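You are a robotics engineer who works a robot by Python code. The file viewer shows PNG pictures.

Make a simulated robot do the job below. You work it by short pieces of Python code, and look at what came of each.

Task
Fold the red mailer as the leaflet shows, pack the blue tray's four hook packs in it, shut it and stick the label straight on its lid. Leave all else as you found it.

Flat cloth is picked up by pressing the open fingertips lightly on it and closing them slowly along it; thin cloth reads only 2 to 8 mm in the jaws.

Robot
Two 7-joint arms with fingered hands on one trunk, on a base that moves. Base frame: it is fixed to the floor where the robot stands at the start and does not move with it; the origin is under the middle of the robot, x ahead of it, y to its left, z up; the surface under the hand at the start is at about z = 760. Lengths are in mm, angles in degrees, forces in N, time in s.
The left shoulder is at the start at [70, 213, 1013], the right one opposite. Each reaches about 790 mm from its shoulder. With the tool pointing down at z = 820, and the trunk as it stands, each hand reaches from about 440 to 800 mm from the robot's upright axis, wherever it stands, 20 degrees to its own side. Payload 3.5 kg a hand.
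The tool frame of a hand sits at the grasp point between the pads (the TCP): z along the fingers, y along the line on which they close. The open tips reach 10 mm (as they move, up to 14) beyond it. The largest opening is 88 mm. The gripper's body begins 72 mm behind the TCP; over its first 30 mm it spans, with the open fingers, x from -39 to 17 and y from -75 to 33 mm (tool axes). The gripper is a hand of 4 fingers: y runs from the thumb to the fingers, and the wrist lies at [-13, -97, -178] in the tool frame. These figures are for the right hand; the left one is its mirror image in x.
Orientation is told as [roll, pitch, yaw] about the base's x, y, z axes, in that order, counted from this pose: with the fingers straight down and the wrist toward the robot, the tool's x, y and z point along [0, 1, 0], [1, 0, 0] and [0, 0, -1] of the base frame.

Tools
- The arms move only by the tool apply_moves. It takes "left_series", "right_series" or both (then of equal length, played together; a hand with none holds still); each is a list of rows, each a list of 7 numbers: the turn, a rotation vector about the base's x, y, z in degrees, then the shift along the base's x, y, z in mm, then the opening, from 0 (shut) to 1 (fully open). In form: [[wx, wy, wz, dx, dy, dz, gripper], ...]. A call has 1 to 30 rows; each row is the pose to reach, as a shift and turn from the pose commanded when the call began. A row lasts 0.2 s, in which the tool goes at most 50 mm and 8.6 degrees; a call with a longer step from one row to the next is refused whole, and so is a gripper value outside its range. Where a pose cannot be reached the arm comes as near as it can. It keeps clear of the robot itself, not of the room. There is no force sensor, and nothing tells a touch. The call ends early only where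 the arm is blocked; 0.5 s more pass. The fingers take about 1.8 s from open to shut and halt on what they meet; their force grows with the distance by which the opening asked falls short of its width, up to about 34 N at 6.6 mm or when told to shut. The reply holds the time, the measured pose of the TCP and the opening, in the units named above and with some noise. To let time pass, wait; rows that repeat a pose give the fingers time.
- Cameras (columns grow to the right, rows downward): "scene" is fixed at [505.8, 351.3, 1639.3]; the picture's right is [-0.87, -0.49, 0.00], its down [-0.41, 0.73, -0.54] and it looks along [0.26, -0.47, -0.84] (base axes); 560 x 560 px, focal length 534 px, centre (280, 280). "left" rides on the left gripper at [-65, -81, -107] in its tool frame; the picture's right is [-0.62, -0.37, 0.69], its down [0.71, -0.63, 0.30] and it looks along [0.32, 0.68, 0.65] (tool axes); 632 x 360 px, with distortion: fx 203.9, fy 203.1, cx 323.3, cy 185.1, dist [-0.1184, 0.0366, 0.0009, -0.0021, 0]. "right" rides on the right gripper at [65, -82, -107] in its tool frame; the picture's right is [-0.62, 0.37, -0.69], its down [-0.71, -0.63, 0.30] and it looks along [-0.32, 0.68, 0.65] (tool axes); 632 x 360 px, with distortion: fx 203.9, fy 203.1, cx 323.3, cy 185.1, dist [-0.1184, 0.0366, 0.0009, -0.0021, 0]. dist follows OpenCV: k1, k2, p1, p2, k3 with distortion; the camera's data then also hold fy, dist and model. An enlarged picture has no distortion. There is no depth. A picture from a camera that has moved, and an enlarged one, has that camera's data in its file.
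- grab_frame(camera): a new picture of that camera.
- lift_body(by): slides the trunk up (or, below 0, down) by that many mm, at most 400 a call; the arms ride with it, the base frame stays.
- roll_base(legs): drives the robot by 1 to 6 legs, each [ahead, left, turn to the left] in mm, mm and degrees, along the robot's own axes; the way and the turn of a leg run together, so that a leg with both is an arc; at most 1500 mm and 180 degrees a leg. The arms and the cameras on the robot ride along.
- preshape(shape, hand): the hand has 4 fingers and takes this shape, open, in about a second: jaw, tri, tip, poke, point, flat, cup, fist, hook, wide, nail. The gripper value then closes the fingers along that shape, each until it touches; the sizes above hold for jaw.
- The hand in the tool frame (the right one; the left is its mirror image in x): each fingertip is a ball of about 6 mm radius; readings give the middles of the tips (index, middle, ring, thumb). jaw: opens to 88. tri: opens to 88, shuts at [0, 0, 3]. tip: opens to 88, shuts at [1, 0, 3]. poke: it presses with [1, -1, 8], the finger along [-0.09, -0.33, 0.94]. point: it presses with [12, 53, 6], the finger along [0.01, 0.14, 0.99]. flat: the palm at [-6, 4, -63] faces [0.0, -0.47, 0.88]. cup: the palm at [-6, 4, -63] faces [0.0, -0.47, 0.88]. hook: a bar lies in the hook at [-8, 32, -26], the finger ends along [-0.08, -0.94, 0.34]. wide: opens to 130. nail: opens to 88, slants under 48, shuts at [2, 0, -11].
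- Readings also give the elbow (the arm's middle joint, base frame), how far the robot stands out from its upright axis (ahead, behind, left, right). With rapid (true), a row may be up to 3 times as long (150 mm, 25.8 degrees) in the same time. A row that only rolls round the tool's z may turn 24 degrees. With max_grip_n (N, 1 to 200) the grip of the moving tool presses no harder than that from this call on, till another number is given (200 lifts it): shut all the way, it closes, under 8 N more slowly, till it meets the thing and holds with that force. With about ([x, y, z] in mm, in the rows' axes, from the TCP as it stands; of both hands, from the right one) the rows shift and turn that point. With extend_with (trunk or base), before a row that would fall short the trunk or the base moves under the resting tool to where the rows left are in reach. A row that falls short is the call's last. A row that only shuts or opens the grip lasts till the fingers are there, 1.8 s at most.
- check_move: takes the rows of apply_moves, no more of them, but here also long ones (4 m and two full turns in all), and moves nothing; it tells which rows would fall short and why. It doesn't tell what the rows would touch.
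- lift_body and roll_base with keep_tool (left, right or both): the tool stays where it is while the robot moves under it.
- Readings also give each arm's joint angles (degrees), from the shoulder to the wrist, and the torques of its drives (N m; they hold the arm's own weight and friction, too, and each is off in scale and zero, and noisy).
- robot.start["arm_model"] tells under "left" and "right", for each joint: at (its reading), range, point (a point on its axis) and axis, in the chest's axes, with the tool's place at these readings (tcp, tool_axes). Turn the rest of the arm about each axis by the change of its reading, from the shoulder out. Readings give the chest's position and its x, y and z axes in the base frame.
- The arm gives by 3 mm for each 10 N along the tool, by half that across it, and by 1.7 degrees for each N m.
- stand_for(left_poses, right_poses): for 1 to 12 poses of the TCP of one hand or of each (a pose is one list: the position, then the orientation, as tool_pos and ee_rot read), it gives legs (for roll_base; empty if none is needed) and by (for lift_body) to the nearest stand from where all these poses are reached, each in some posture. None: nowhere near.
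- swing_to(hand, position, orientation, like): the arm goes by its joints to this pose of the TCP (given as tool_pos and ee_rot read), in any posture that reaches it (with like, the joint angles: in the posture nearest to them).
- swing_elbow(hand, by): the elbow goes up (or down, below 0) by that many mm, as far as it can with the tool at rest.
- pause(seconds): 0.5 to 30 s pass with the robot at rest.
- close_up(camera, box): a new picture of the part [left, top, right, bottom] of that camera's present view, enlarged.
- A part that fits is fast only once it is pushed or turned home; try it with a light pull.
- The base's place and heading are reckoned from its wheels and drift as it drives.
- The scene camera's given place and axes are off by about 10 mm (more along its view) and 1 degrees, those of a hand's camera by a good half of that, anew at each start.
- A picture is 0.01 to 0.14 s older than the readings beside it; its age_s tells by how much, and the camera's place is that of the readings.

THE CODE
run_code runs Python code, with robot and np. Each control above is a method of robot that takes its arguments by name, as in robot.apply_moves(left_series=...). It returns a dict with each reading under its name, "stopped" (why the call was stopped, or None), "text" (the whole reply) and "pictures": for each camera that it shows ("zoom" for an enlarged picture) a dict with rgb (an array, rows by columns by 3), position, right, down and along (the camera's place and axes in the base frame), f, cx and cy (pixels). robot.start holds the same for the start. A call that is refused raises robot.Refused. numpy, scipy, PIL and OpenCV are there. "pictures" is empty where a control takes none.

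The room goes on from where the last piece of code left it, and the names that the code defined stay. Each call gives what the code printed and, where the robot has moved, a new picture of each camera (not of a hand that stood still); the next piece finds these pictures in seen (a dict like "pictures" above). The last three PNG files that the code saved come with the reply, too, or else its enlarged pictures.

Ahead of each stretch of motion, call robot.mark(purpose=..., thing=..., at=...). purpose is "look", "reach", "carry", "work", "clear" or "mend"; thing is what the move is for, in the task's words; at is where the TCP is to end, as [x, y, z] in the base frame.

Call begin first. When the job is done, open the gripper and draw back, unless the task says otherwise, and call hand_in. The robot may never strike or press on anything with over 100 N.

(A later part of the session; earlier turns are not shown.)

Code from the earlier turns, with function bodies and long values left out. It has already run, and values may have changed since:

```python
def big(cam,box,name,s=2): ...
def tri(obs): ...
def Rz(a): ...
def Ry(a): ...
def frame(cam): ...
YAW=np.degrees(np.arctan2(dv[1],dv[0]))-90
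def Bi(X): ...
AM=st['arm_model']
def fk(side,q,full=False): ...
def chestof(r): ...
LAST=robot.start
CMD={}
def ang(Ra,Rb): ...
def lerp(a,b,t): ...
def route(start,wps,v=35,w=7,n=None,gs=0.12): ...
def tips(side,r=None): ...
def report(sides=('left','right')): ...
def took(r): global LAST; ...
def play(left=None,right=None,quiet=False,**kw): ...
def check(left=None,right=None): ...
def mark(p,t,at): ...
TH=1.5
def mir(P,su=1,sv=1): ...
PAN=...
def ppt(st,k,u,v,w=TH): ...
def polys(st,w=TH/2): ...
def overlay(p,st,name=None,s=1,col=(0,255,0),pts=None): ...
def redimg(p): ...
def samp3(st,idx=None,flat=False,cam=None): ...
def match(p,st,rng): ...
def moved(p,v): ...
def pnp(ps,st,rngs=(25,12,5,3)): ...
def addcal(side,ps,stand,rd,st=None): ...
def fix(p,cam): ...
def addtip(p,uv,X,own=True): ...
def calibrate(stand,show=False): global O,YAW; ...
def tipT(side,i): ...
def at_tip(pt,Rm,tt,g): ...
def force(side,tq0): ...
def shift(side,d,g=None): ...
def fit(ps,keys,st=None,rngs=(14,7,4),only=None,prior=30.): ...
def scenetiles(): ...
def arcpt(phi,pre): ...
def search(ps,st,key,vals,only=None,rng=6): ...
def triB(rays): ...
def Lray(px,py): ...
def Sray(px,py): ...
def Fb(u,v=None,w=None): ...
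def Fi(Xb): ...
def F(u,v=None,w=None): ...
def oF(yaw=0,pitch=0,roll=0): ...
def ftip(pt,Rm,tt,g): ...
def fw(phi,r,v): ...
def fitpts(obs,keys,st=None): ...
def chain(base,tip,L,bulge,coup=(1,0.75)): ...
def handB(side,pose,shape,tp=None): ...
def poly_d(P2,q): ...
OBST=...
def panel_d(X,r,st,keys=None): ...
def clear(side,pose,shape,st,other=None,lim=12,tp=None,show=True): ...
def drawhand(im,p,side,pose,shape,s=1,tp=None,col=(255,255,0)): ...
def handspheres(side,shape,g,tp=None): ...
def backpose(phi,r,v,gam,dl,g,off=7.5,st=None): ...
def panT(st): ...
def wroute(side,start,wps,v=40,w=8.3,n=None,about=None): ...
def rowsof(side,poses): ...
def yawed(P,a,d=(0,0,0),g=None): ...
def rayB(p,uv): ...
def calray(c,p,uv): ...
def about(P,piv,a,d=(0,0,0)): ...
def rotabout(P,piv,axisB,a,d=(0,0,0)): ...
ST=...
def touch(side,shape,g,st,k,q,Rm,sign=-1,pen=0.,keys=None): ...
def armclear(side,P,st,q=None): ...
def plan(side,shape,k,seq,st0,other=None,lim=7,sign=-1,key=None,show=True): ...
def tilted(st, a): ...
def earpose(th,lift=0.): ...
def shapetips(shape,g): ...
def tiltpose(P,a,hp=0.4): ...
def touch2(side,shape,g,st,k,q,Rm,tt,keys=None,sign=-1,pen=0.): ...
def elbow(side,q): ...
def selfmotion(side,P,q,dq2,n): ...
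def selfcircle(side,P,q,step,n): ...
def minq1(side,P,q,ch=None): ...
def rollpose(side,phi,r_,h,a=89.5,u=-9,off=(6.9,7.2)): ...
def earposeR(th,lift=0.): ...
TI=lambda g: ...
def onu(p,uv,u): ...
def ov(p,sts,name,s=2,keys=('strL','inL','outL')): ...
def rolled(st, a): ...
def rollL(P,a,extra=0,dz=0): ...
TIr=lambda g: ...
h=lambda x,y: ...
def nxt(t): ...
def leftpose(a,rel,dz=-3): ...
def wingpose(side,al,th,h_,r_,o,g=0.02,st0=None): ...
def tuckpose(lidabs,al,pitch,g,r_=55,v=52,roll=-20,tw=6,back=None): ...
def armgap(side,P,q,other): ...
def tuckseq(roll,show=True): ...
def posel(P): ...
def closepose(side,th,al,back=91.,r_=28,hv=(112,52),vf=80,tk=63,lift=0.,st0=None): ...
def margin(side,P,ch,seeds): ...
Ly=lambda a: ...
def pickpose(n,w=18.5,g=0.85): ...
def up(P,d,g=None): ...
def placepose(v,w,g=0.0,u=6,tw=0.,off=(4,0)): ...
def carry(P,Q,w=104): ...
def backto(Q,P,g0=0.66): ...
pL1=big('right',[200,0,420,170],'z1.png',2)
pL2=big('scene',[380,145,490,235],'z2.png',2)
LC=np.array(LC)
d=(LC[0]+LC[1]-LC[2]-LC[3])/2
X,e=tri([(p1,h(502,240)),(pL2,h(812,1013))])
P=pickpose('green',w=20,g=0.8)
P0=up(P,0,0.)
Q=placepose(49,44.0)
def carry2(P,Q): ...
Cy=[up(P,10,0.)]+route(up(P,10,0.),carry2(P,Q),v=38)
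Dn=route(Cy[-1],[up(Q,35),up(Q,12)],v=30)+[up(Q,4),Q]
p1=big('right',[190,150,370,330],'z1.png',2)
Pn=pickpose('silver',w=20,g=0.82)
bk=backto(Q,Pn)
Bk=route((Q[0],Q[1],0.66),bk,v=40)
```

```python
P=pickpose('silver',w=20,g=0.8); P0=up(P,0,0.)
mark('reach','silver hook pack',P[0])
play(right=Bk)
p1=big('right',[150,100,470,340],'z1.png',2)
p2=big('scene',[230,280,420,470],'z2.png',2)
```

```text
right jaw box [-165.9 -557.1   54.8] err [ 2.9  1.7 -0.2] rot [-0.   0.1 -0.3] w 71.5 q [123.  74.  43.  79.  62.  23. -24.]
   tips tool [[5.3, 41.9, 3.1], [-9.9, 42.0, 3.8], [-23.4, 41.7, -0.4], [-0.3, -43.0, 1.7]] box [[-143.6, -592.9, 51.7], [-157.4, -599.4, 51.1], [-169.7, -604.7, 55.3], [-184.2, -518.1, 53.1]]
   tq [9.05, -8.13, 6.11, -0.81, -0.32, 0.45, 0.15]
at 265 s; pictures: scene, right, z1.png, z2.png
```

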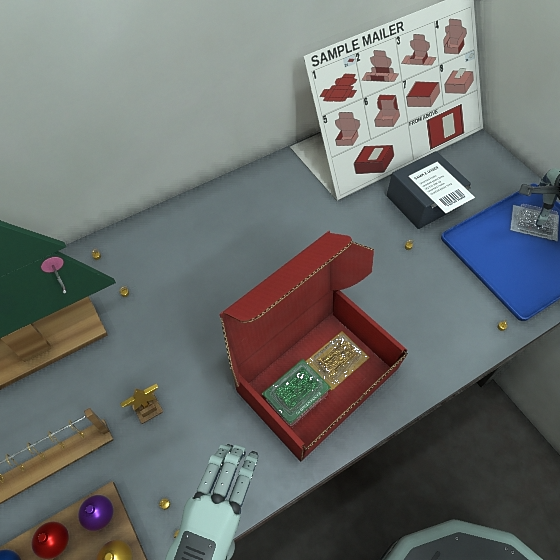

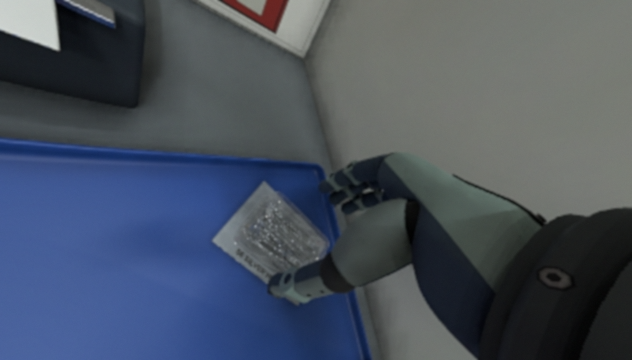

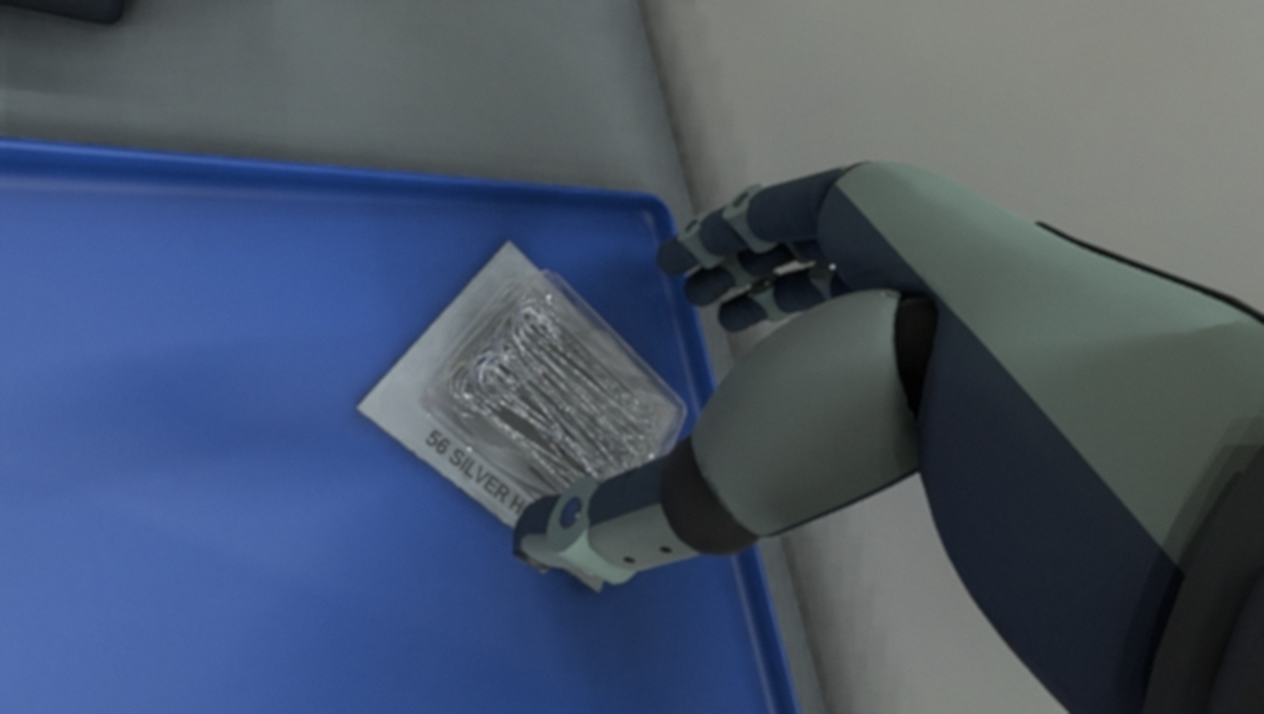

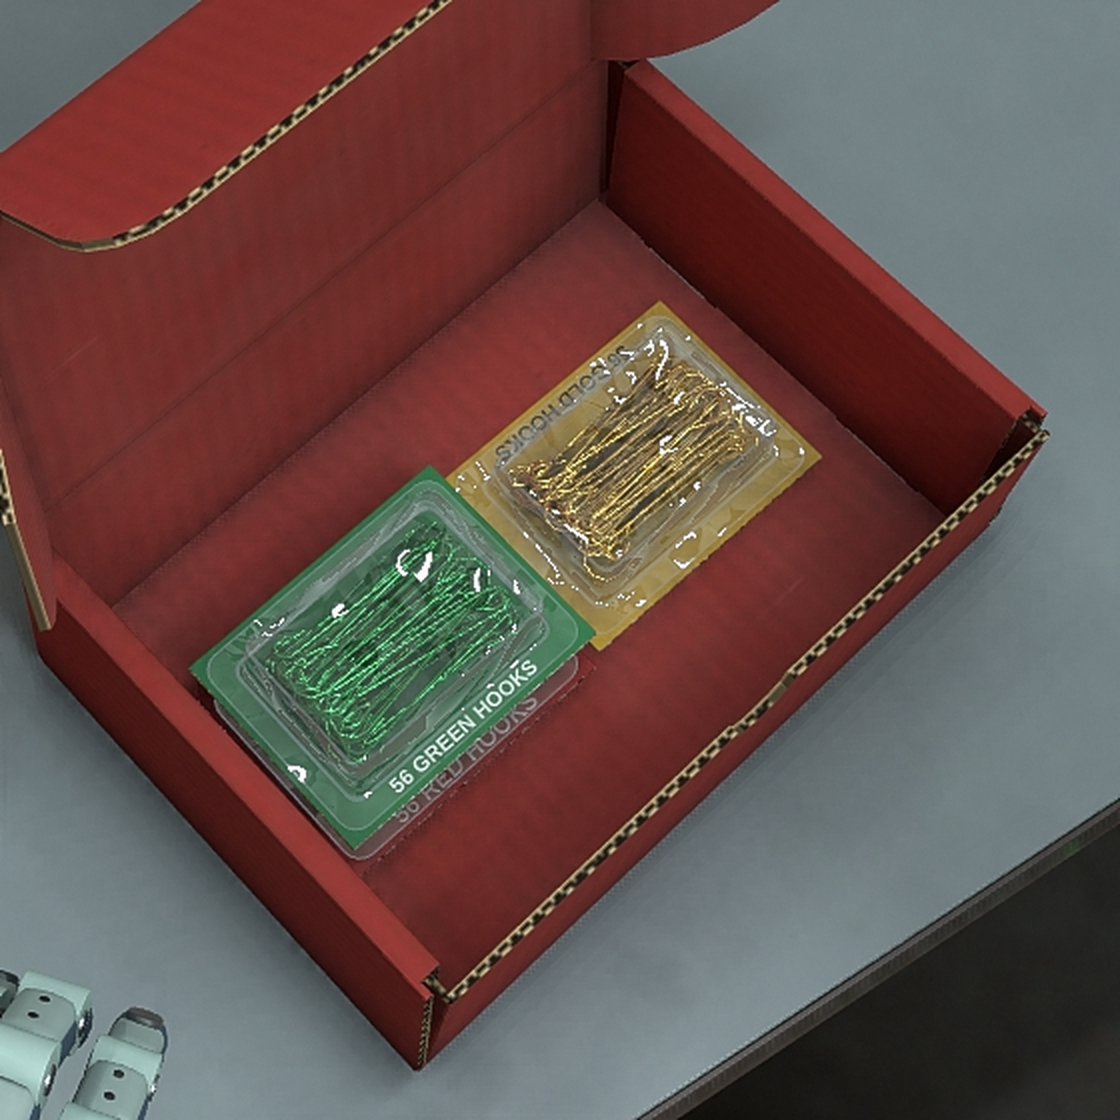

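```python
P=(P[0]+Rz(YAW)@np.array([1.2,0,0.]),P[1],0.8); P0=up(P,0,0.)
Q=placepose(-50,42.5)
c=carry(P,Q); c[1]=(P[0]+Rz(YAW)@np.array([0,50,85.]),lerp((P[0],oF(0),0),P,0.92)[1],0.)
Cy=[up(P,10,0.)]+route(up(P,10,0.),c,v=38)
Dn=route(Cy[-1],[up(Q,35),up(Q,12)],v=30)+[up(Q,4),Q]
check(right=[up(P,12),P]+Cy+Dn)
mark('reach','silver hook pack',P[0])
play(right=[up(P,15,0.82),up(P,4,0.8),P,P0,P0,P0,P0],max_grip_n=10)
p1=big('right',[190,150,370,330],'z1.png',2)
```

```text
every row is in reach
right fingertips at the last pose, as now bent (base frame): [[668.0, -29.0, 802.0], [664.0, -42.0, 802.0], [660.0, -56.0, 805.0], [586.0, -9.0, 803.0]]
right jaw box [-167.  -557.1   19.4] err [ 0.7  1.7 -0.6] rot [-0.   0.1 -0.3] w 44.5 q [117.  73.  41.  77.  55.  22. -23.]
   tips tool [[4.5, 28.0, 2.9], [-9.3, 27.9, 3.1], [-24.0, 28.2, 0.9], [0.9, -30.9, 1.9]] box [[-151.2, -580.6, 16.5], [-163.7, -586.3, 16.4], [-177.0, -592.7, 18.6], [-179.1, -528.7, 17.5]]
   tq [9.55, -6.61, 5.74, -1.19, -0.38, 0.41, 0.1]
at 268 s; pictures: scene, right, z1.png
```

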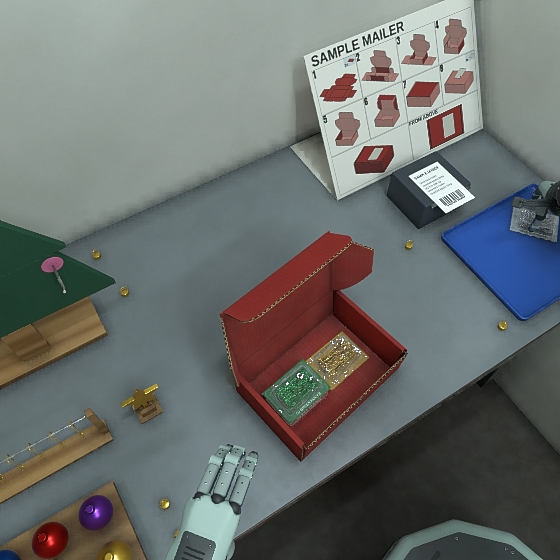

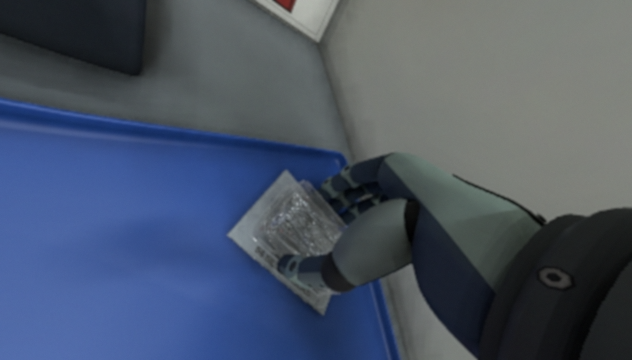

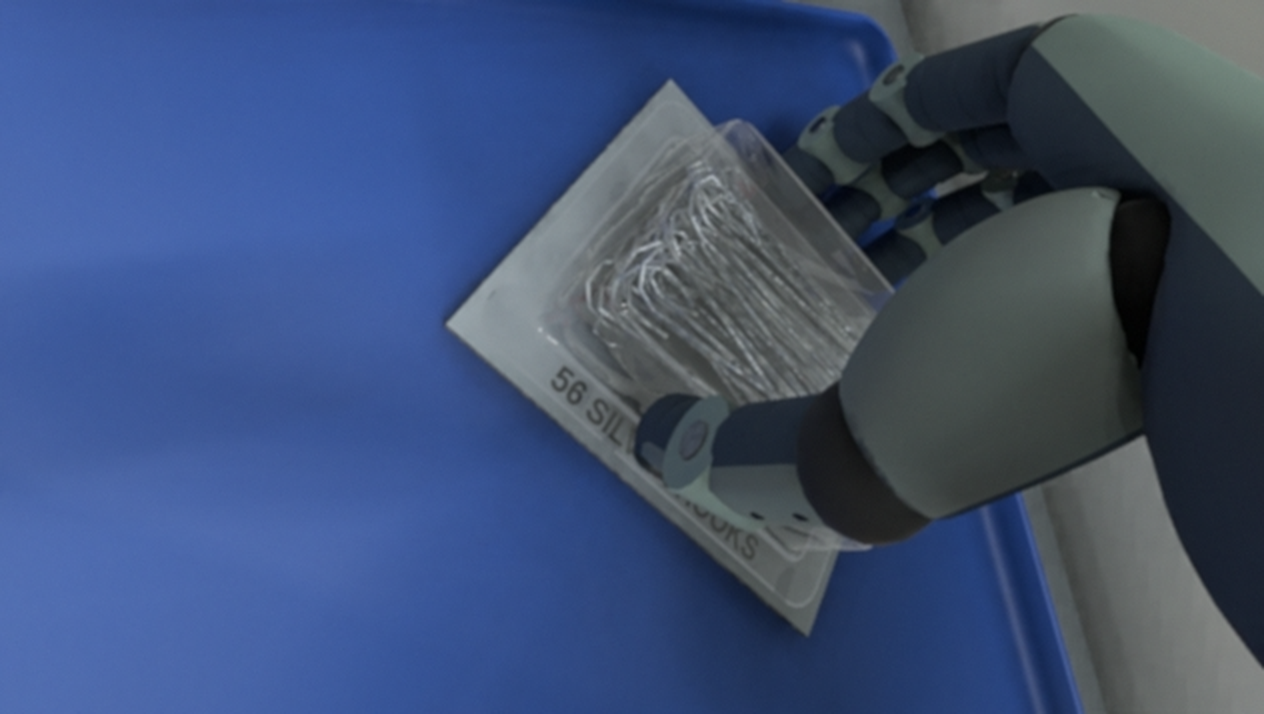

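```python
Q=placepose(-47,42.5)
c=carry(P,Q); c[1]=(P[0]+Rz(YAW)@np.array([0,50,85.]),lerp((P[0],oF(0),0),P,0.92)[1],0.)
Cy=[up(P,10,0.)]+route(up(P,10,0.),c,v=38)
Dn=route(Cy[-1],[up(Q,35),up(Q,12)],v=30)+[up(Q,4),Q]
mark('carry','silver hook pack',Q[0])
play(right=Cy+Dn+[up(Q,0,0.66)])
p2=big('right',[150,100,470,340],'z1.png',2)
```

```text
right jaw box [-68.5 -35.1  42.4] err [-1.3  2.3 -0.1] rot [-0.  -0.1  0.1] w 57.4 q [109.  19.  57. 100.  57.  24.  -7.]
   tips tool [[5.0, 35.0, 3.2], [-8.6, 35.5, 3.2], [-23.0, 34.4, -0.1], [-0.9, -36.1, 2.1]] box [[-33.2, -32.8, 39.3], [-33.8, -46.4, 39.3], [-36.0, -60.6, 42.6], [-104.6, -33.2, 40.3]]
   tq [15.15, 0.38, 5.5, -1.11, -0.13, 0.5, 0.12]
at 274 s; pictures: scene, right, z1.png
```

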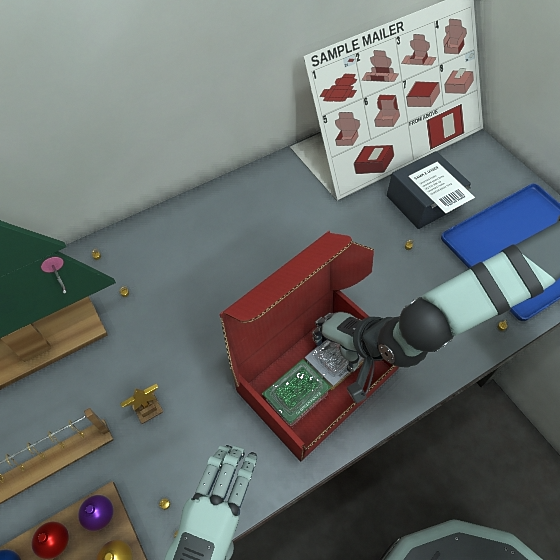

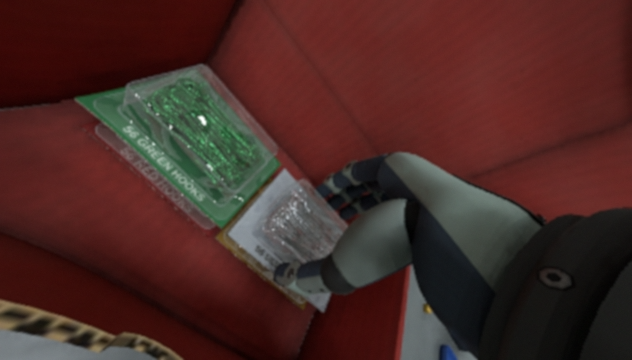

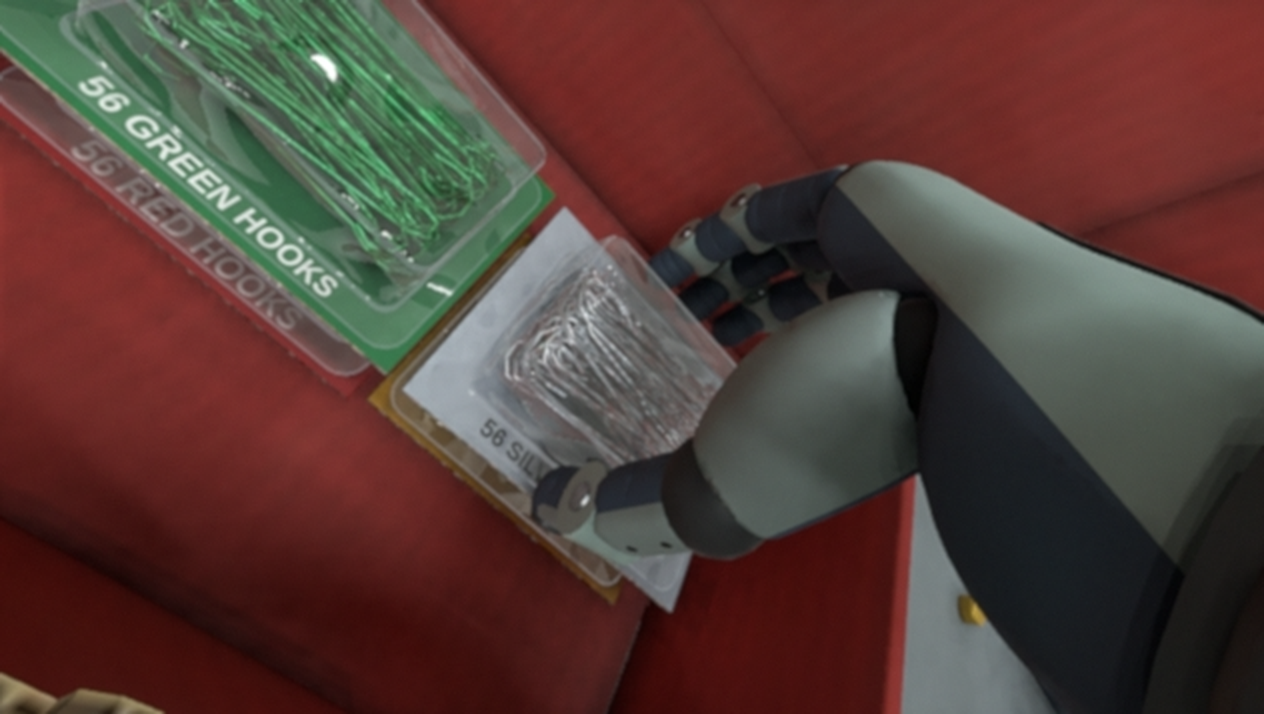

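```python
print(TH)
for k,v in PAN.items(): print(k,v[0],v[1],v[2],np.round(v[3],1).tolist() if k in ('floor','front','back','lid','tuck','wingL','strL','inL','outL') else '')
print(AM['right']['range'],AM['left']['range'])
seq=[(-5,58),(-5,75),(-2,90),(10,90),(25,90),(40,90),(55,90),(62,90)]
for side in ('left','right'):
    q=np.array(LAST[side+'_joint angles'])
    for th,al in seq:
        Pp,s=closepose(side,th,al,back=85 if th<0 else 91)
        q,e=armclear(side,Pp,s,q)
        Rl=Rz(-YAW-ST['dyaw'])@Pp[1]
        print(side,th,al,Fi(Bi(Pp[0])).round(),'g %.2f'%Pp[2],'z',Rl[:,2].round(2),'y',Rl[:,1].round(2),q.round(),round(e,1)); clear(side,Pp,'jaw',s,lim=6)
```

```text
1.5
floor None None None [[-78.5, -117.5], [78.5, -117.5], [78.5, 117.5], [-78.5, 117.5]]
front floor (-78.5, 0) (0, 1) [[-78.5, 114.5], [-156.6, 114.5], [-156.6, 11.0], [-151.1, 9.5], [-147.1, 5.5], [-145.6, 0.0], [-147.1, -5.5], [-151.1, -9.5], [-156.6, -11.0], [-156.6, -114.5], [-78.5, -114.5]]
back floor (78.5, 0) (0, -1) [[78.5, 114.5], [157.0, 114.5], [157.0, -114.5], [78.5, -114.5]]
lid back (157, 0) (0, -1) [[157.0, 106.3], [310.3, 106.3], [310.3, -106.3], [157.0, -106.3]]
tuck lid (310.3, 0) (0, -1) [[310.3, 101.7], [361.0, 101.7], [369.4, 100.0], [376.6, 95.3], [381.3, 88.1], [383.0, 79.7], [383.0, -79.7], [381.3, -88.1], [376.6, -95.3], [369.4, -100.0], [361.0, -101.7], [310.3, -101.7]]
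eFL front (0, 114.3) (1, 0) 
eBL back (0, 114.3) (1, 0) 
wingL lid (0, 106.3) (1, 0) [[159.6, 106.3], [161.3, 117.8], [166.4, 129.2], [175.6, 140.8], [188.5, 152.3], [204.8, 163.8], [224.3, 175.4], [279.0, 175.4], [304.0, 106.3]]
outL floor (0, 117.5) (1, 0) [[-79.7, 117.5], [-79.7, 196.3], [79.7, 196.3], [79.7, 117.5]]
strL outL (0, 196.3) (1, 0) [[-76.0, 196.3], [-76.0, 202.7], [76.0, 202.7], [76.0, 196.3]]
inL strL (0, 202.7) (1, 0) [[-76.0, 202.7], [-72.6, 278.7], [-57.5, 278.7], [-55.0, 281.6], [-28.0, 281.6], [-25.5, 278.7], [25.5, 278.7], [28.0, 281.6], [55.0, 281.6], [57.5, 278.7], [72.6, 278.7], [76.0, 202.7]]
eFR front (0, -114.3) (-1, 0) 
eBR back (0, -114.3) (-1, 0) 
wingR lid (0, -106.3) (-1, 0) 
outR floor (0, -117.5) (-1, 0) 
strR outR (0, -196.3) (-1, 0) 
inR strR (0, -202.7) (-1, 0) 
[[-66.0, 170.0], [-23.0, 147.0], [-147.0, 147.0], [2.0, 144.0], [-84.0, 84.0], [-115.0, 115.0], [-172.0, 172.0]] [[-66.0, 170.0], [-23.0, 147.0], [-147.0, 147.0], [2.0, 144.0], [-84.0, 84.0], [-115.0, 115.0], [-172.0, 172.0]]
left -5 58 [ 68. 112. 225.] g 0.85 z [-0.37 -0.72 -0.59] y [ 0.27 -0.69  0.67] [ 86.   9.  85.  11.   0. -93. -70.] 22.1
    left lid:tip2 5 | tuck:tip0 -1,tip1 1,tip2 4,mid0 6 | wingL:tip3 1
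left -5 75 [ 64. 106. 225.] g 0.78 z [-0.31 -0.81 -0.49] y [ 0.39 -0.58  0.71] [ 83.   9.  91.  11.   0. -91. -67.] 5.9
    left lid:tip2 4 | tuck:tip0 -1,tip1 0,tip2 3 | wingL:tip3 1
left -2 90 [ 54.  99. 223.] g 0.72 z [-0.22 -0.89 -0.39] y [ 0.43 -0.45  0.78] [ 77.  22.  99.  38.  -4. -75. -67.] 0.0
    left lid:tip2 3 | tuck:tip0 -1,tip1 -0,tip2 1 | wingL:tip3 1
left 10 90 [ 17.  99. 214.] g 0.72 z [-0.13 -0.89 -0.43] y [ 0.26 -0.45  0.86] [ 74.  32.  96.  58. -11. -67. -75.] 0.0
    left lid:tip2 3 | tuck:tip0 -1,tip1 -0,tip2 1 | wingL:tip3 1
left 25 90 [-16.  99. 194.] g 0.72 z [-0.02 -0.89 -0.45] y [ 0.03 -0.45  0.89] [ 73.  38.  91.  68. -19. -65. -88.] 0.0
    left lid:tip2 3 | tuck:tip0 -1,tip1 -0,tip2 1 | wingL:tip3 1
left 40 90 [-43.  99. 166.] g 0.72 z [ 0.1  -0.89 -0.44] y [-0.21 -0.45  0.87] [  72.   41.   85.   74.  -26.  -64. -102.] 0.0
    left lid:tip2 3 | tuck:tip0 -1,tip1 -0,tip2 1 | wingL:tip3 1
left 55 90 [-61.  99. 132.] g 0.72 z [ 0.21 -0.89 -0.4 ] y [-0.42 -0.45  0.79] [  71.   41.   78.   76.  -33.  -65. -117.] 0.0
    left lid:tip2 3 | tuck:tip0 -1,tip1 -0,tip2 1 | wingL:tip3 1
left 62 90 [-66.  99. 114.] g 0.72 z [ 0.26 -0.89 -0.37] y [-0.52 -0.45  0.73] [  71.   41.   75.   75.  -36.  -66. -124.] 0.0
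    left lid:tip2 3 | tuck:tip0 -1,tip1 -0,tip2 1 | eFL:tip3 1 | wingL:tip3 1 | outL:tip3 -1 | strL:tip3 -1 | inL:tip3 0
right -5 58 [  68. -112.  225.] g 0.85 z [-0.37  0.72 -0.59] y [0.27 0.69 0.67] [  85.   21.   85.   12.    0. -101.  -70.] 5.8
    right lid:tip2 5 | tuck:tip0 -1,tip1 1,tip2 4 | wingR:tip3 1
right -5 75 [  64. -106.  225.] g 0.78 z [-0.31  0.81 -0.49] y [0.39 0.58 0.71] [ 81.  34.  93.  37.   2. -84. -69.] 0.0
    right lid:tip2 4 | tuck:tip0 -1,tip1 0,tip2 3 | wingR:tip3 1
right -2 90 [ 54. -99. 223.] g 0.72 z [-0.22  0.89 -0.39] y [0.43 0.45 0.78] [ 73.  42. 103.  54.  -3. -71. -68.] 0.0
    right lid:tip2 3 | tuck:tip0 -1,tip1 -0,tip2 1 | wingR:tip3 1
right 10 90 [ 17. -99. 214.] g 0.72 z [-0.13  0.89 -0.43] y [0.26 0.45 0.86] [ 69.  50. 102.  68. -10. -67. -77.] 0.0
    right lid:tip2 3 | tuck:tip0 -1,tip1 -0,tip2 1 | wingR:tip3 1
right 25 90 [-16. -99. 194.] g 0.72 z [-0.02  0.89 -0.45] y [0.03 0.45 0.89] [ 67.  55.  98.  77. -17. -66. -90.] 0.0
    right lid:tip2 3 | tuck:tip0 -1,tip1 -0,tip2 1 | wingR:tip3 1
right 40 90 [-43. -99. 166.] g 0.72 z [ 0.1   0.89 -0.44] y [-0.21  0.45  0.87] [  66.   58.   92.   82.  -23.  -66. -105.] 0.0
    right lid:tip2 3 | tuck:tip0 -1,tip1 -0,tip2 1 | wingR:tip3 1
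right 55 90 [-61. -99. 132.] g 0.72 z [ 0.21  0.89 -0.4 ] y [-0.42  0.45  0.79] [  66.   58.   85.   84.  -28.  -68. -122.] 0.0
    right lid:tip2 3 | tuck:tip0 -1,tip1 -0,tip2 1 | wingR:tip3 1
right 62 90 [-66. -99. 114.] g 0.72 z [ 0.26  0.89 -0.37] y [-0.52  0.45  0.73] [  66.   58.   81.   83.  -31.  -69. -129.] 0.0
    right lid:tip2 3 | tuck:tip0 -1,tip1 -0,tip2 1 | eFR:tip3 1 | wingR:tip3 1 | outR:tip3 -1 | strR:tip3 -1 | inR:tip3 0
at 274 s; pictures: none, as the robot has not moved
```

```python
def cpose(side,th,al,psi,back=91.,r_=32,hv=(114,50),vf=80,tk=63,lift=0.,out=0.,st0=None):
    sg=1 if side=='left' else -1; k='wingL' if sg>0 else 'wingR'
    s=dict(st0 or ST); s.update({'back':back,'lid':th+90-back,'wingL':al,'wingR':al,'tuck':tk})
    l=0.
    for it in range(4):
        f=Fi(ppt(s,'tuck',310.3+r_,sg*vf,-6.4-l-lift)); t=Fi(ppt(s,k,157+hv[0],sg*(106.3+hv[1]),-6.3-out))
        R_=Rz(-s['dyaw'])@panT(s)['tuck'][0]; xa=-R_[:,0]*sg
        y=f-t; dist=np.linalg.norm(y); y/=dist; x=xa-(xa@y)*y; x/=np.linalg.norm(x); z=np.cross(x,y)
        Rm=Rz(YAW+s['dyaw'])@np.c_[x,y,z]@Ry(sg*psi)
        P=(F((f+t)/2)-Rm@np.array([0,0,2.3]),Rm,float(min(1,(dist-13)/87)))
        X,r,N=handB(side,P,'jaw'); m=np.array([n in('tip0','tip1','tip2') for n in N])
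        Rt,tt=panT(s)['tuck']; d=(-((X[m]-tt)@Rt)[:,2]-r[m]).min()
        l-=d-lift
    return P,s
seq=[(-7.5,57,30,85,59),(-5,70,28,86,60),(0,84,24,89,61),(6,91,20,91,62),(15,91,15,91,63),(25,91,10,91,63),(40,91,2,91,64),(50,91,-4,91,64),(58,91,-8,91,64)]
for side in ('left','right'):
    q=np.array(LAST[side+'_joint angles'])
    for th,al,psi,bk_,tk in seq:
        Pp,s=cpose(side,th,al,psi,back=bk_,tk=tk)
        q,e=armclear(side,Pp,s,q)
        Rl=Rz(-YAW-ST['dyaw'])@Pp[1]
        print(side,th,al,Fi(Bi(Pp[0])).round(),'g %.2f'%Pp[2],'z',Rl[:,2].round(2),q.round(),round(e,1)); clear(side,Pp,'jaw',s,lim=8)
```

```text
left -7.5 57 [ 74. 111. 230.] g 0.88 z [ 0.06 -0.71 -0.7 ] [ 92.  29.  78.  52.  -5. -58. -79.] 0.0
    left tuck:tip0 0,mid0 3,tip1 7 | wingL:tip3 -0,tprox 8
left -5 70 [ 63. 107. 229.] g 0.82 z [ 0.11 -0.75 -0.65] [ 90.  35.  80.  64.  -7. -49. -78.] 0.0
    left tuck:tip0 0,mid0 5,tip1 6 | wingL:tip3 -0
left 0 84 [ 43. 101. 226.] g 0.75 z [ 0.15 -0.81 -0.56] [ 85.  40.  83.  74. -13. -42. -78.] 0.0
    left tuck:tip0 0,tip1 5,mid0 6 | wingL:tip3 -0
left 6 91 [ 25.  98. 221.] g 0.71 z [ 0.17 -0.86 -0.48] [ 80.  42.  85.  77. -19. -42. -81.] 0.0
    left tuck:tip0 0,tip1 4,mid0 6,tip2 8 | wingL:tip3 -0
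left 15 91 [  3.  98. 210.] g 0.70 z [ 0.17 -0.88 -0.45] [ 77.  42.  84.  78. -24. -47. -86.] 0.0
    left tuck:tip0 -0,tip1 3,mid0 6,tip2 6 | wingL:tip3 -0
left 25 91 [-18.  98. 196.] g 0.70 z [ 0.16 -0.89 -0.43] [ 75.  42.  83.  77. -28. -54. -92.] 0.0
    left tuck:tip0 -0,tip1 2,tip2 6,mid0 7 | wingL:tip3 -0
left 40 91 [-45.  98. 167.] g 0.69 z [ 0.14 -0.9  -0.42] [  74.   40.   80.   74.  -33.  -63. -102.] 0.0
    left lid:tip2 7 | tuck:tip0 -0,tip1 1,tip2 4,mid0 7 | wingL:tip3 -0
left 50 91 [-58.  98. 144.] g 0.69 z [ 0.12 -0.89 -0.44] [  74.   38.   76.   71.  -36.  -70. -108.] 0.0
    left lid:tip2 6 | tuck:tip0 0,tip1 1,tip2 3,mid0 7 | wingL:tip3 -0
left 58 91 [-65.  98. 125.] g 0.69 z [ 0.12 -0.88 -0.45] [  75.   37.   72.   69.  -38.  -73. -113.] 0.0
    left lid:tip2 5 | tuck:tip0 0,tip1 0,tip2 2,mid0 7 | wingL:tip3 -0
right -7.5 57 [  74. -111.  230.] g 0.88 z [ 0.06  0.71 -0.7 ] [ 95.  47.  73.  64. -10. -57. -77.] 0.0
    right tuck:tip0 0,mid0 3,tip1 7 | wingR:tip3 -0,tprox 8
right -5 70 [  63. -107.  229.] g 0.82 z [ 0.11  0.75 -0.65] [ 93.  53.  74.  73. -12. -48. -76.] 0.0
    right tuck:tip0 0,mid0 5,tip1 6 | wingR:tip3 -0
right 0 84 [  43. -101.  226.] g 0.75 z [ 0.15  0.81 -0.56] [ 88.  57.  77.  81. -19. -42. -76.] 0.0
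    right tuck:tip0 0,tip1 5,mid0 6 | wingR:tip3 -0
right 6 91 [ 25. -98. 221.] g 0.71 z [ 0.17  0.86 -0.48] [ 82.  58.  79.  84. -27. -42. -78.] 0.0
    right tuck:tip0 -0,tip1 4,mid0 6,tip2 8 | wingR:tip3 -0
right 15 91 [  3. -98. 210.] g 0.70 z [ 0.17  0.88 -0.45] [ 79.  59.  79.  84. -32. -48. -83.] 0.0
    right tuck:tip0 -0,tip1 3,mid0 6,tip2 6 | wingR:tip3 -0
right 25 91 [-18. -98. 196.] g 0.70 z [ 0.16  0.89 -0.43] [ 76.  58.  78.  83. -38. -54. -88.] 0.0
    right tuck:tip0 -0,tip1 2,tip2 6,mid0 7 | wingR:tip3 -0
right 40 91 [-45. -98. 167.] g 0.69 z [ 0.14  0.9  -0.42] [ 74.  56.  76.  80. -43. -64. -97.] 0.0
    right lid:tip2 7 | tuck:tip0 -0,tip1 1,tip2 4,mid0 7 | wingR:tip3 -0
right 50 91 [-58. -98. 144.] g 0.69 z [ 0.12  0.89 -0.44] [  74.   54.   73.   77.  -45.  -70. -103.] 0.0
    right lid:tip2 6 | tuck:tip0 -0,tip1 1,tip2 3,mid0 7 | wingR:tip3 -0
right 58 91 [-65. -98. 125.] g 0.69 z [ 0.12  0.88 -0.45] [  75.   52.   68.   75.  -47.  -73. -109.] 0.0
    right lid:tip2 5 | tuck:tip0 0,tip1 0,tip2 2,mid0 7 | wingR:tip3 -0
at 274 s; pictures: none, as the robot has not moved
```

```python
def backoff(P,d,g=None): return (P[0]-P[1][:,2]*d,P[1],P[2] if g is None else g)
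A0={s:cpose(s,-7.5,57,30,back=85,tk=59)[0] for s in ('left','right')}
pre={s:backoff(A0[s],28,1.0) for s in A0}
Q=CMD['right']
wR=[(Q[0]*[1,1,0]+[0,0,762.85+95]+Rz(YAW)@np.array([-12,0,0.]),Q[1],0.68),
    (F(-45,-110,150),lerp(Q,pre['right'],0.15)[1],0.8),
    (F(-20,-190,235),lerp(Q,pre['right'],0.62)[1],0.95),
    backoff((pre['right'][0]+Rz(YAW)@np.array([-22,-12,0.]),pre['right'][1],1.0),22),
    pre['right']]
RR=wroute('right','right',wR,v=38,w=8)
wL=[backoff((pre['left'][0]+Rz(YAW)@np.array([-22,12,0.]),pre['left'][1],1.0),22),pre['left']]
LL=wroute('left','left',wL,v=38,w=8,n=len(RR))
print(len(RR),len(LL),ang(Q[1],pre['right'][1]))
for side,S in (('right',RR),('left',LL)):
    q=np.array(LAST[side+'_joint angles'])
    for P_ in S:
        q,e=armclear(side,P_,ST,q); print(Fi(Bi(P_[0])).round(),q.round(),round(e,1),end=''); clear(side,P_,'jaw',ST,lim=20)
check(left=LL,right=RR)
```

```text
15 15 83.92937364068683
[ -2. -44.  78.] [113.  20.  59. 102.  60.  20.  -6.] 0.0    right 
[-12. -55. 104.] [117.  25.  60. 108.  61.  20.  -7.] 0.0    right 
[-24. -75. 120.] [120.  33.  60. 115.  58.  21. -11.] 0.0    right 
[-36. -96. 138.] [123.  41.  60. 121.  56.  21. -17.] 0.0    right 
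[ -42. -114.  154.] [125.  50.  61. 124.  52.  19. -26.] 0.0    right 
[ -32. -128.  169.] [125.  58.  61. 122.  45.  15. -41.] 0.0    right wingR:tip2 20,mid2 20
[ -25. -143.  185.] [125.  65.  61. 120.  38.   8. -53.] 0.0    right wingR:tip2 12,mid2 14,mid1 18,tip1 19
[ -21. -158.  202.] [125.  71.  61. 116.  33.  -2. -63.] 0.0    right wingR:tip2 12,tip1 16,mid1 20
[ -19. -175.  220.] [125.  75.  62. 112.  30. -13. -71.] 0.0    right 
[ -16. -188.  236.] [124.  76.  62. 106.  26. -23. -76.] 0.0    right 
[   4. -177.  244.] [119.  71.  63.  98.  18. -32. -79.] 0.0    right 
[  22. -169.  251.] [113.  66.  65.  89.  10. -41. -80.] 0.0    right 
[  37. -163.  258.] [107.  61.  68.  79.   2. -51. -80.] 0.0    right 
[  52. -158.  264.] [100.  55.  74.  68.  -3. -61. -79.] 0.0    right 
[  73. -131.  249.] [ 96.  49.  76.  63.  -4. -60. -79.] 0.0    right tuck:tip0 19 | wingR:tip3 16
[-79. 228. 256.] [118.  76.  55. 110.  -5. -35. -88.] 0.0    left 
[-68. 221. 256.] [117.  72.  56. 107.  -7. -36. -86.] 0.0    left 
[-57. 215. 257.] [115.  69.  57. 104.  -9. -37. -85.] 0.0    left 
[-46. 208. 257.] [113.  66.  58. 100. -10. -38. -83.] 0.0    left 
[-35. 202. 258.] [112.  63.  59.  97. -11. -40. -81.] 0.0    left 
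[-24. 196. 259.] [110.  59.  60.  93. -12. -42. -79.] 0.0    left 
[-13. 190. 259.] [108.  56.  61.  89. -13. -44. -78.] 0.0    left 
[ -2. 184. 260.] [107.  53.  63.  85. -14. -46. -76.] 0.0    left 
[  9. 178. 261.] [105.  50.  64.  80. -14. -48. -75.] 0.0    left 
[ 20. 172. 262.] [103.  47.  66.  76. -14. -51. -73.] 0.0    left 
[ 31. 166. 263.] [102.  44.  67.  70. -15. -54. -72.] 0.0    left 
[ 42. 160. 264.] [100.  40.  69.  65. -15. -57. -71.] 0.0    left 
[ 52. 153. 262.] [ 98.  37.  71.  59. -14. -59. -70.] 0.0    left 
[ 62. 142. 256.] [ 97.  34.  72.  55. -14. -60. -70.] 0.0    left tuck:tip0 18
[ 73. 131. 249.] [ 95.  30.  73.  51. -14. -61. -70.] 0.0    left tuck:tip0 18
every row is in reach
left fingertips at the last pose, as now bent (base frame): [[739.0, 99.0, 1037.0], [754.0, 99.0, 1036.0], [767.0, 100.0, 1036.0], [740.0, 154.0, 986.0]]
right fingertips at the last pose, as now bent (base frame): [[678.0, -98.0, 1035.0], [690.0, -106.0, 1033.0], [701.0, -115.0, 1033.0], [649.0, -141.0, 986.0]]
at 274 s; pictures: scene
```

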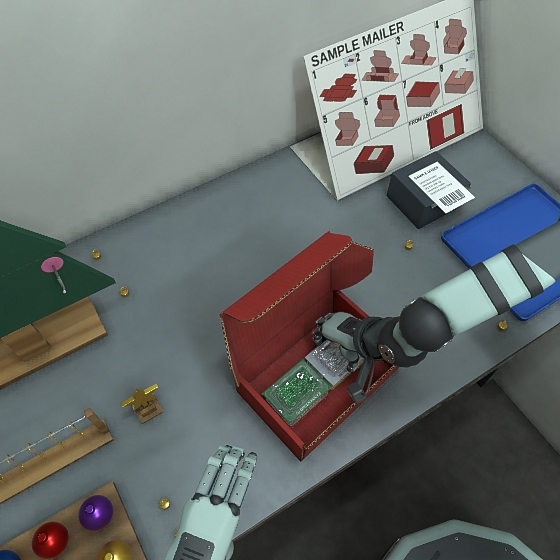

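```python
wR[1]=(F(-52,-112,150),wR[1][1],0.72); wR[2]=(F(-36,-190,235),wR[2][1],0.92)
RR=wroute('right','right',wR,v=38,w=8); LL=wroute('left','left',wL,v=38,w=8,n=len(RR))
print(min(min(d.min() for d in clear('right',P_,'jaw',ST,show=False).values()) for P_ in RR))
def armobst(side,P_,q):
    cp,cR=chestof(LAST); pa=Bi(cp+fk(side,q,True)[2]@cR.T); A=np.linspace(pa[3],pa[6],10)
    return {k:round(float((np.linalg.norm(A[:,None]-np.array(v,float)[None,:,:3],axis=-1)-np.array(v,float)[:,3]).min()-48)) for k,v in OBST.items()},A[:,2].min().round()
q=np.array(LAST['left_joint angles'])
for P_ in (pre['left'],cpose('left',58,91,-8)[0]):
    q,e=armclear('left',P_,ST,q); print(armobst('left',P_,q), {k:round(float(v.min())) for k,v in clear('left',P_,'jaw',ST,show=False).items() if k in OBST})
check(left=LL,right=RR)
mark('reach','mailer lid',pre['right'][0])
play(left=LL,right=RR,max_grip_n=18)
pl=big('left',[130,40,480,300],'z1.png',2)
pr=big('right',[130,40,480,300],'z2.png',2)
ps=big('scene',[190,190,430,470],'z3.png',2)
```

```text
15.512152386712287
({'star': 177, 'bell1': 236, 'bell2': 240, 'cap1': 607, 'cap2': 629, 'cap3': 386, 'tree': 242, 'orn': 201, 'rack': 205, 'label': 668, 'disp': 649, 'packs': 683}, np.float64(297.0)) {'star': 166, 'bell1': 242, 'bell2': 250, 'cap1': 486, 'cap2': 529, 'cap3': 357, 'tree': 247, 'orn': 200, 'rack': 219, 'label': 541, 'disp': 522, 'packs': 567}
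({'star': 149, 'bell1': 107, 'bell2': 103, 'cap1': 541, 'cap2': 530, 'cap3': 386, 'tree': 303, 'orn': 112, 'rack': 178, 'label': 613, 'disp': 598, 'packs': 593}, np.float64(146.0)) {'star': 151, 'bell1': 93, 'bell2': 89, 'cap1': 443, 'cap2': 409, 'cap3': 399, 'tree': 307, 'orn': 77, 'rack': 163, 'label': 504, 'disp': 497, 'packs': 473}
every row is in reach
left fingertips at the last pose, as now bent (base frame): [[739.0, 99.0, 1037.0], [754.0, 99.0, 1036.0], [767.0, 100.0, 1036.0], [740.0, 154.0, 986.0]]
right fingertips at the last pose, as now bent (base frame): [[678.0, -98.0, 1035.0], [690.0, -106.0, 1033.0], [701.0, -115.0, 1033.0], [649.0, -141.0, 986.0]]
left jaw box [ 15.  133.3 249.3] err [2.3 2.2 0.1] rot [-0.3  0.1 -0.1] w 87.2 q [ 95.  31.  71.  52. -18. -60. -68.]
   tips tool [[-5.0, 47.9, 3.2], [9.1, 50.0, 3.3], [23.3, 50.8, 0.7], [-0.5, -50.6, 0.8]] box [[20.6, 97.5, 281.3], [34.9, 98.2, 280.5], [48.9, 101.7, 280.7], [3.5, 167.2, 213.6]]
   tq [11.71, -0.88, 6.44, -0.73, -1.34, 0.02, 0.08]
right jaw box [  -5.3 -130.3  248.4] err [ 2.4  0.2 -0.8] rot [ 0.1 -0.   0.1] w 85.2 q [ 98.  50.  71.  64. -10. -59. -75.]
   tips tool [[4.7, 49.1, 2.8], [-10.0, 49.5, 3.1], [-23.3, 49.9, 0.4], [1.1, -49.8, 1.4]] box [[6.4, -95.4, 281.4], [20.4, -99.4, 279.2], [32.7, -105.2, 279.4], [-22.2, -160.9, 213.0]]
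   tq [15.32, -1.66, 6.17, -0.48, -0.99, 0.18, 0.14]
at 278 s; pictures: scene, right, left, z1.png, z2.png, z3.png
```

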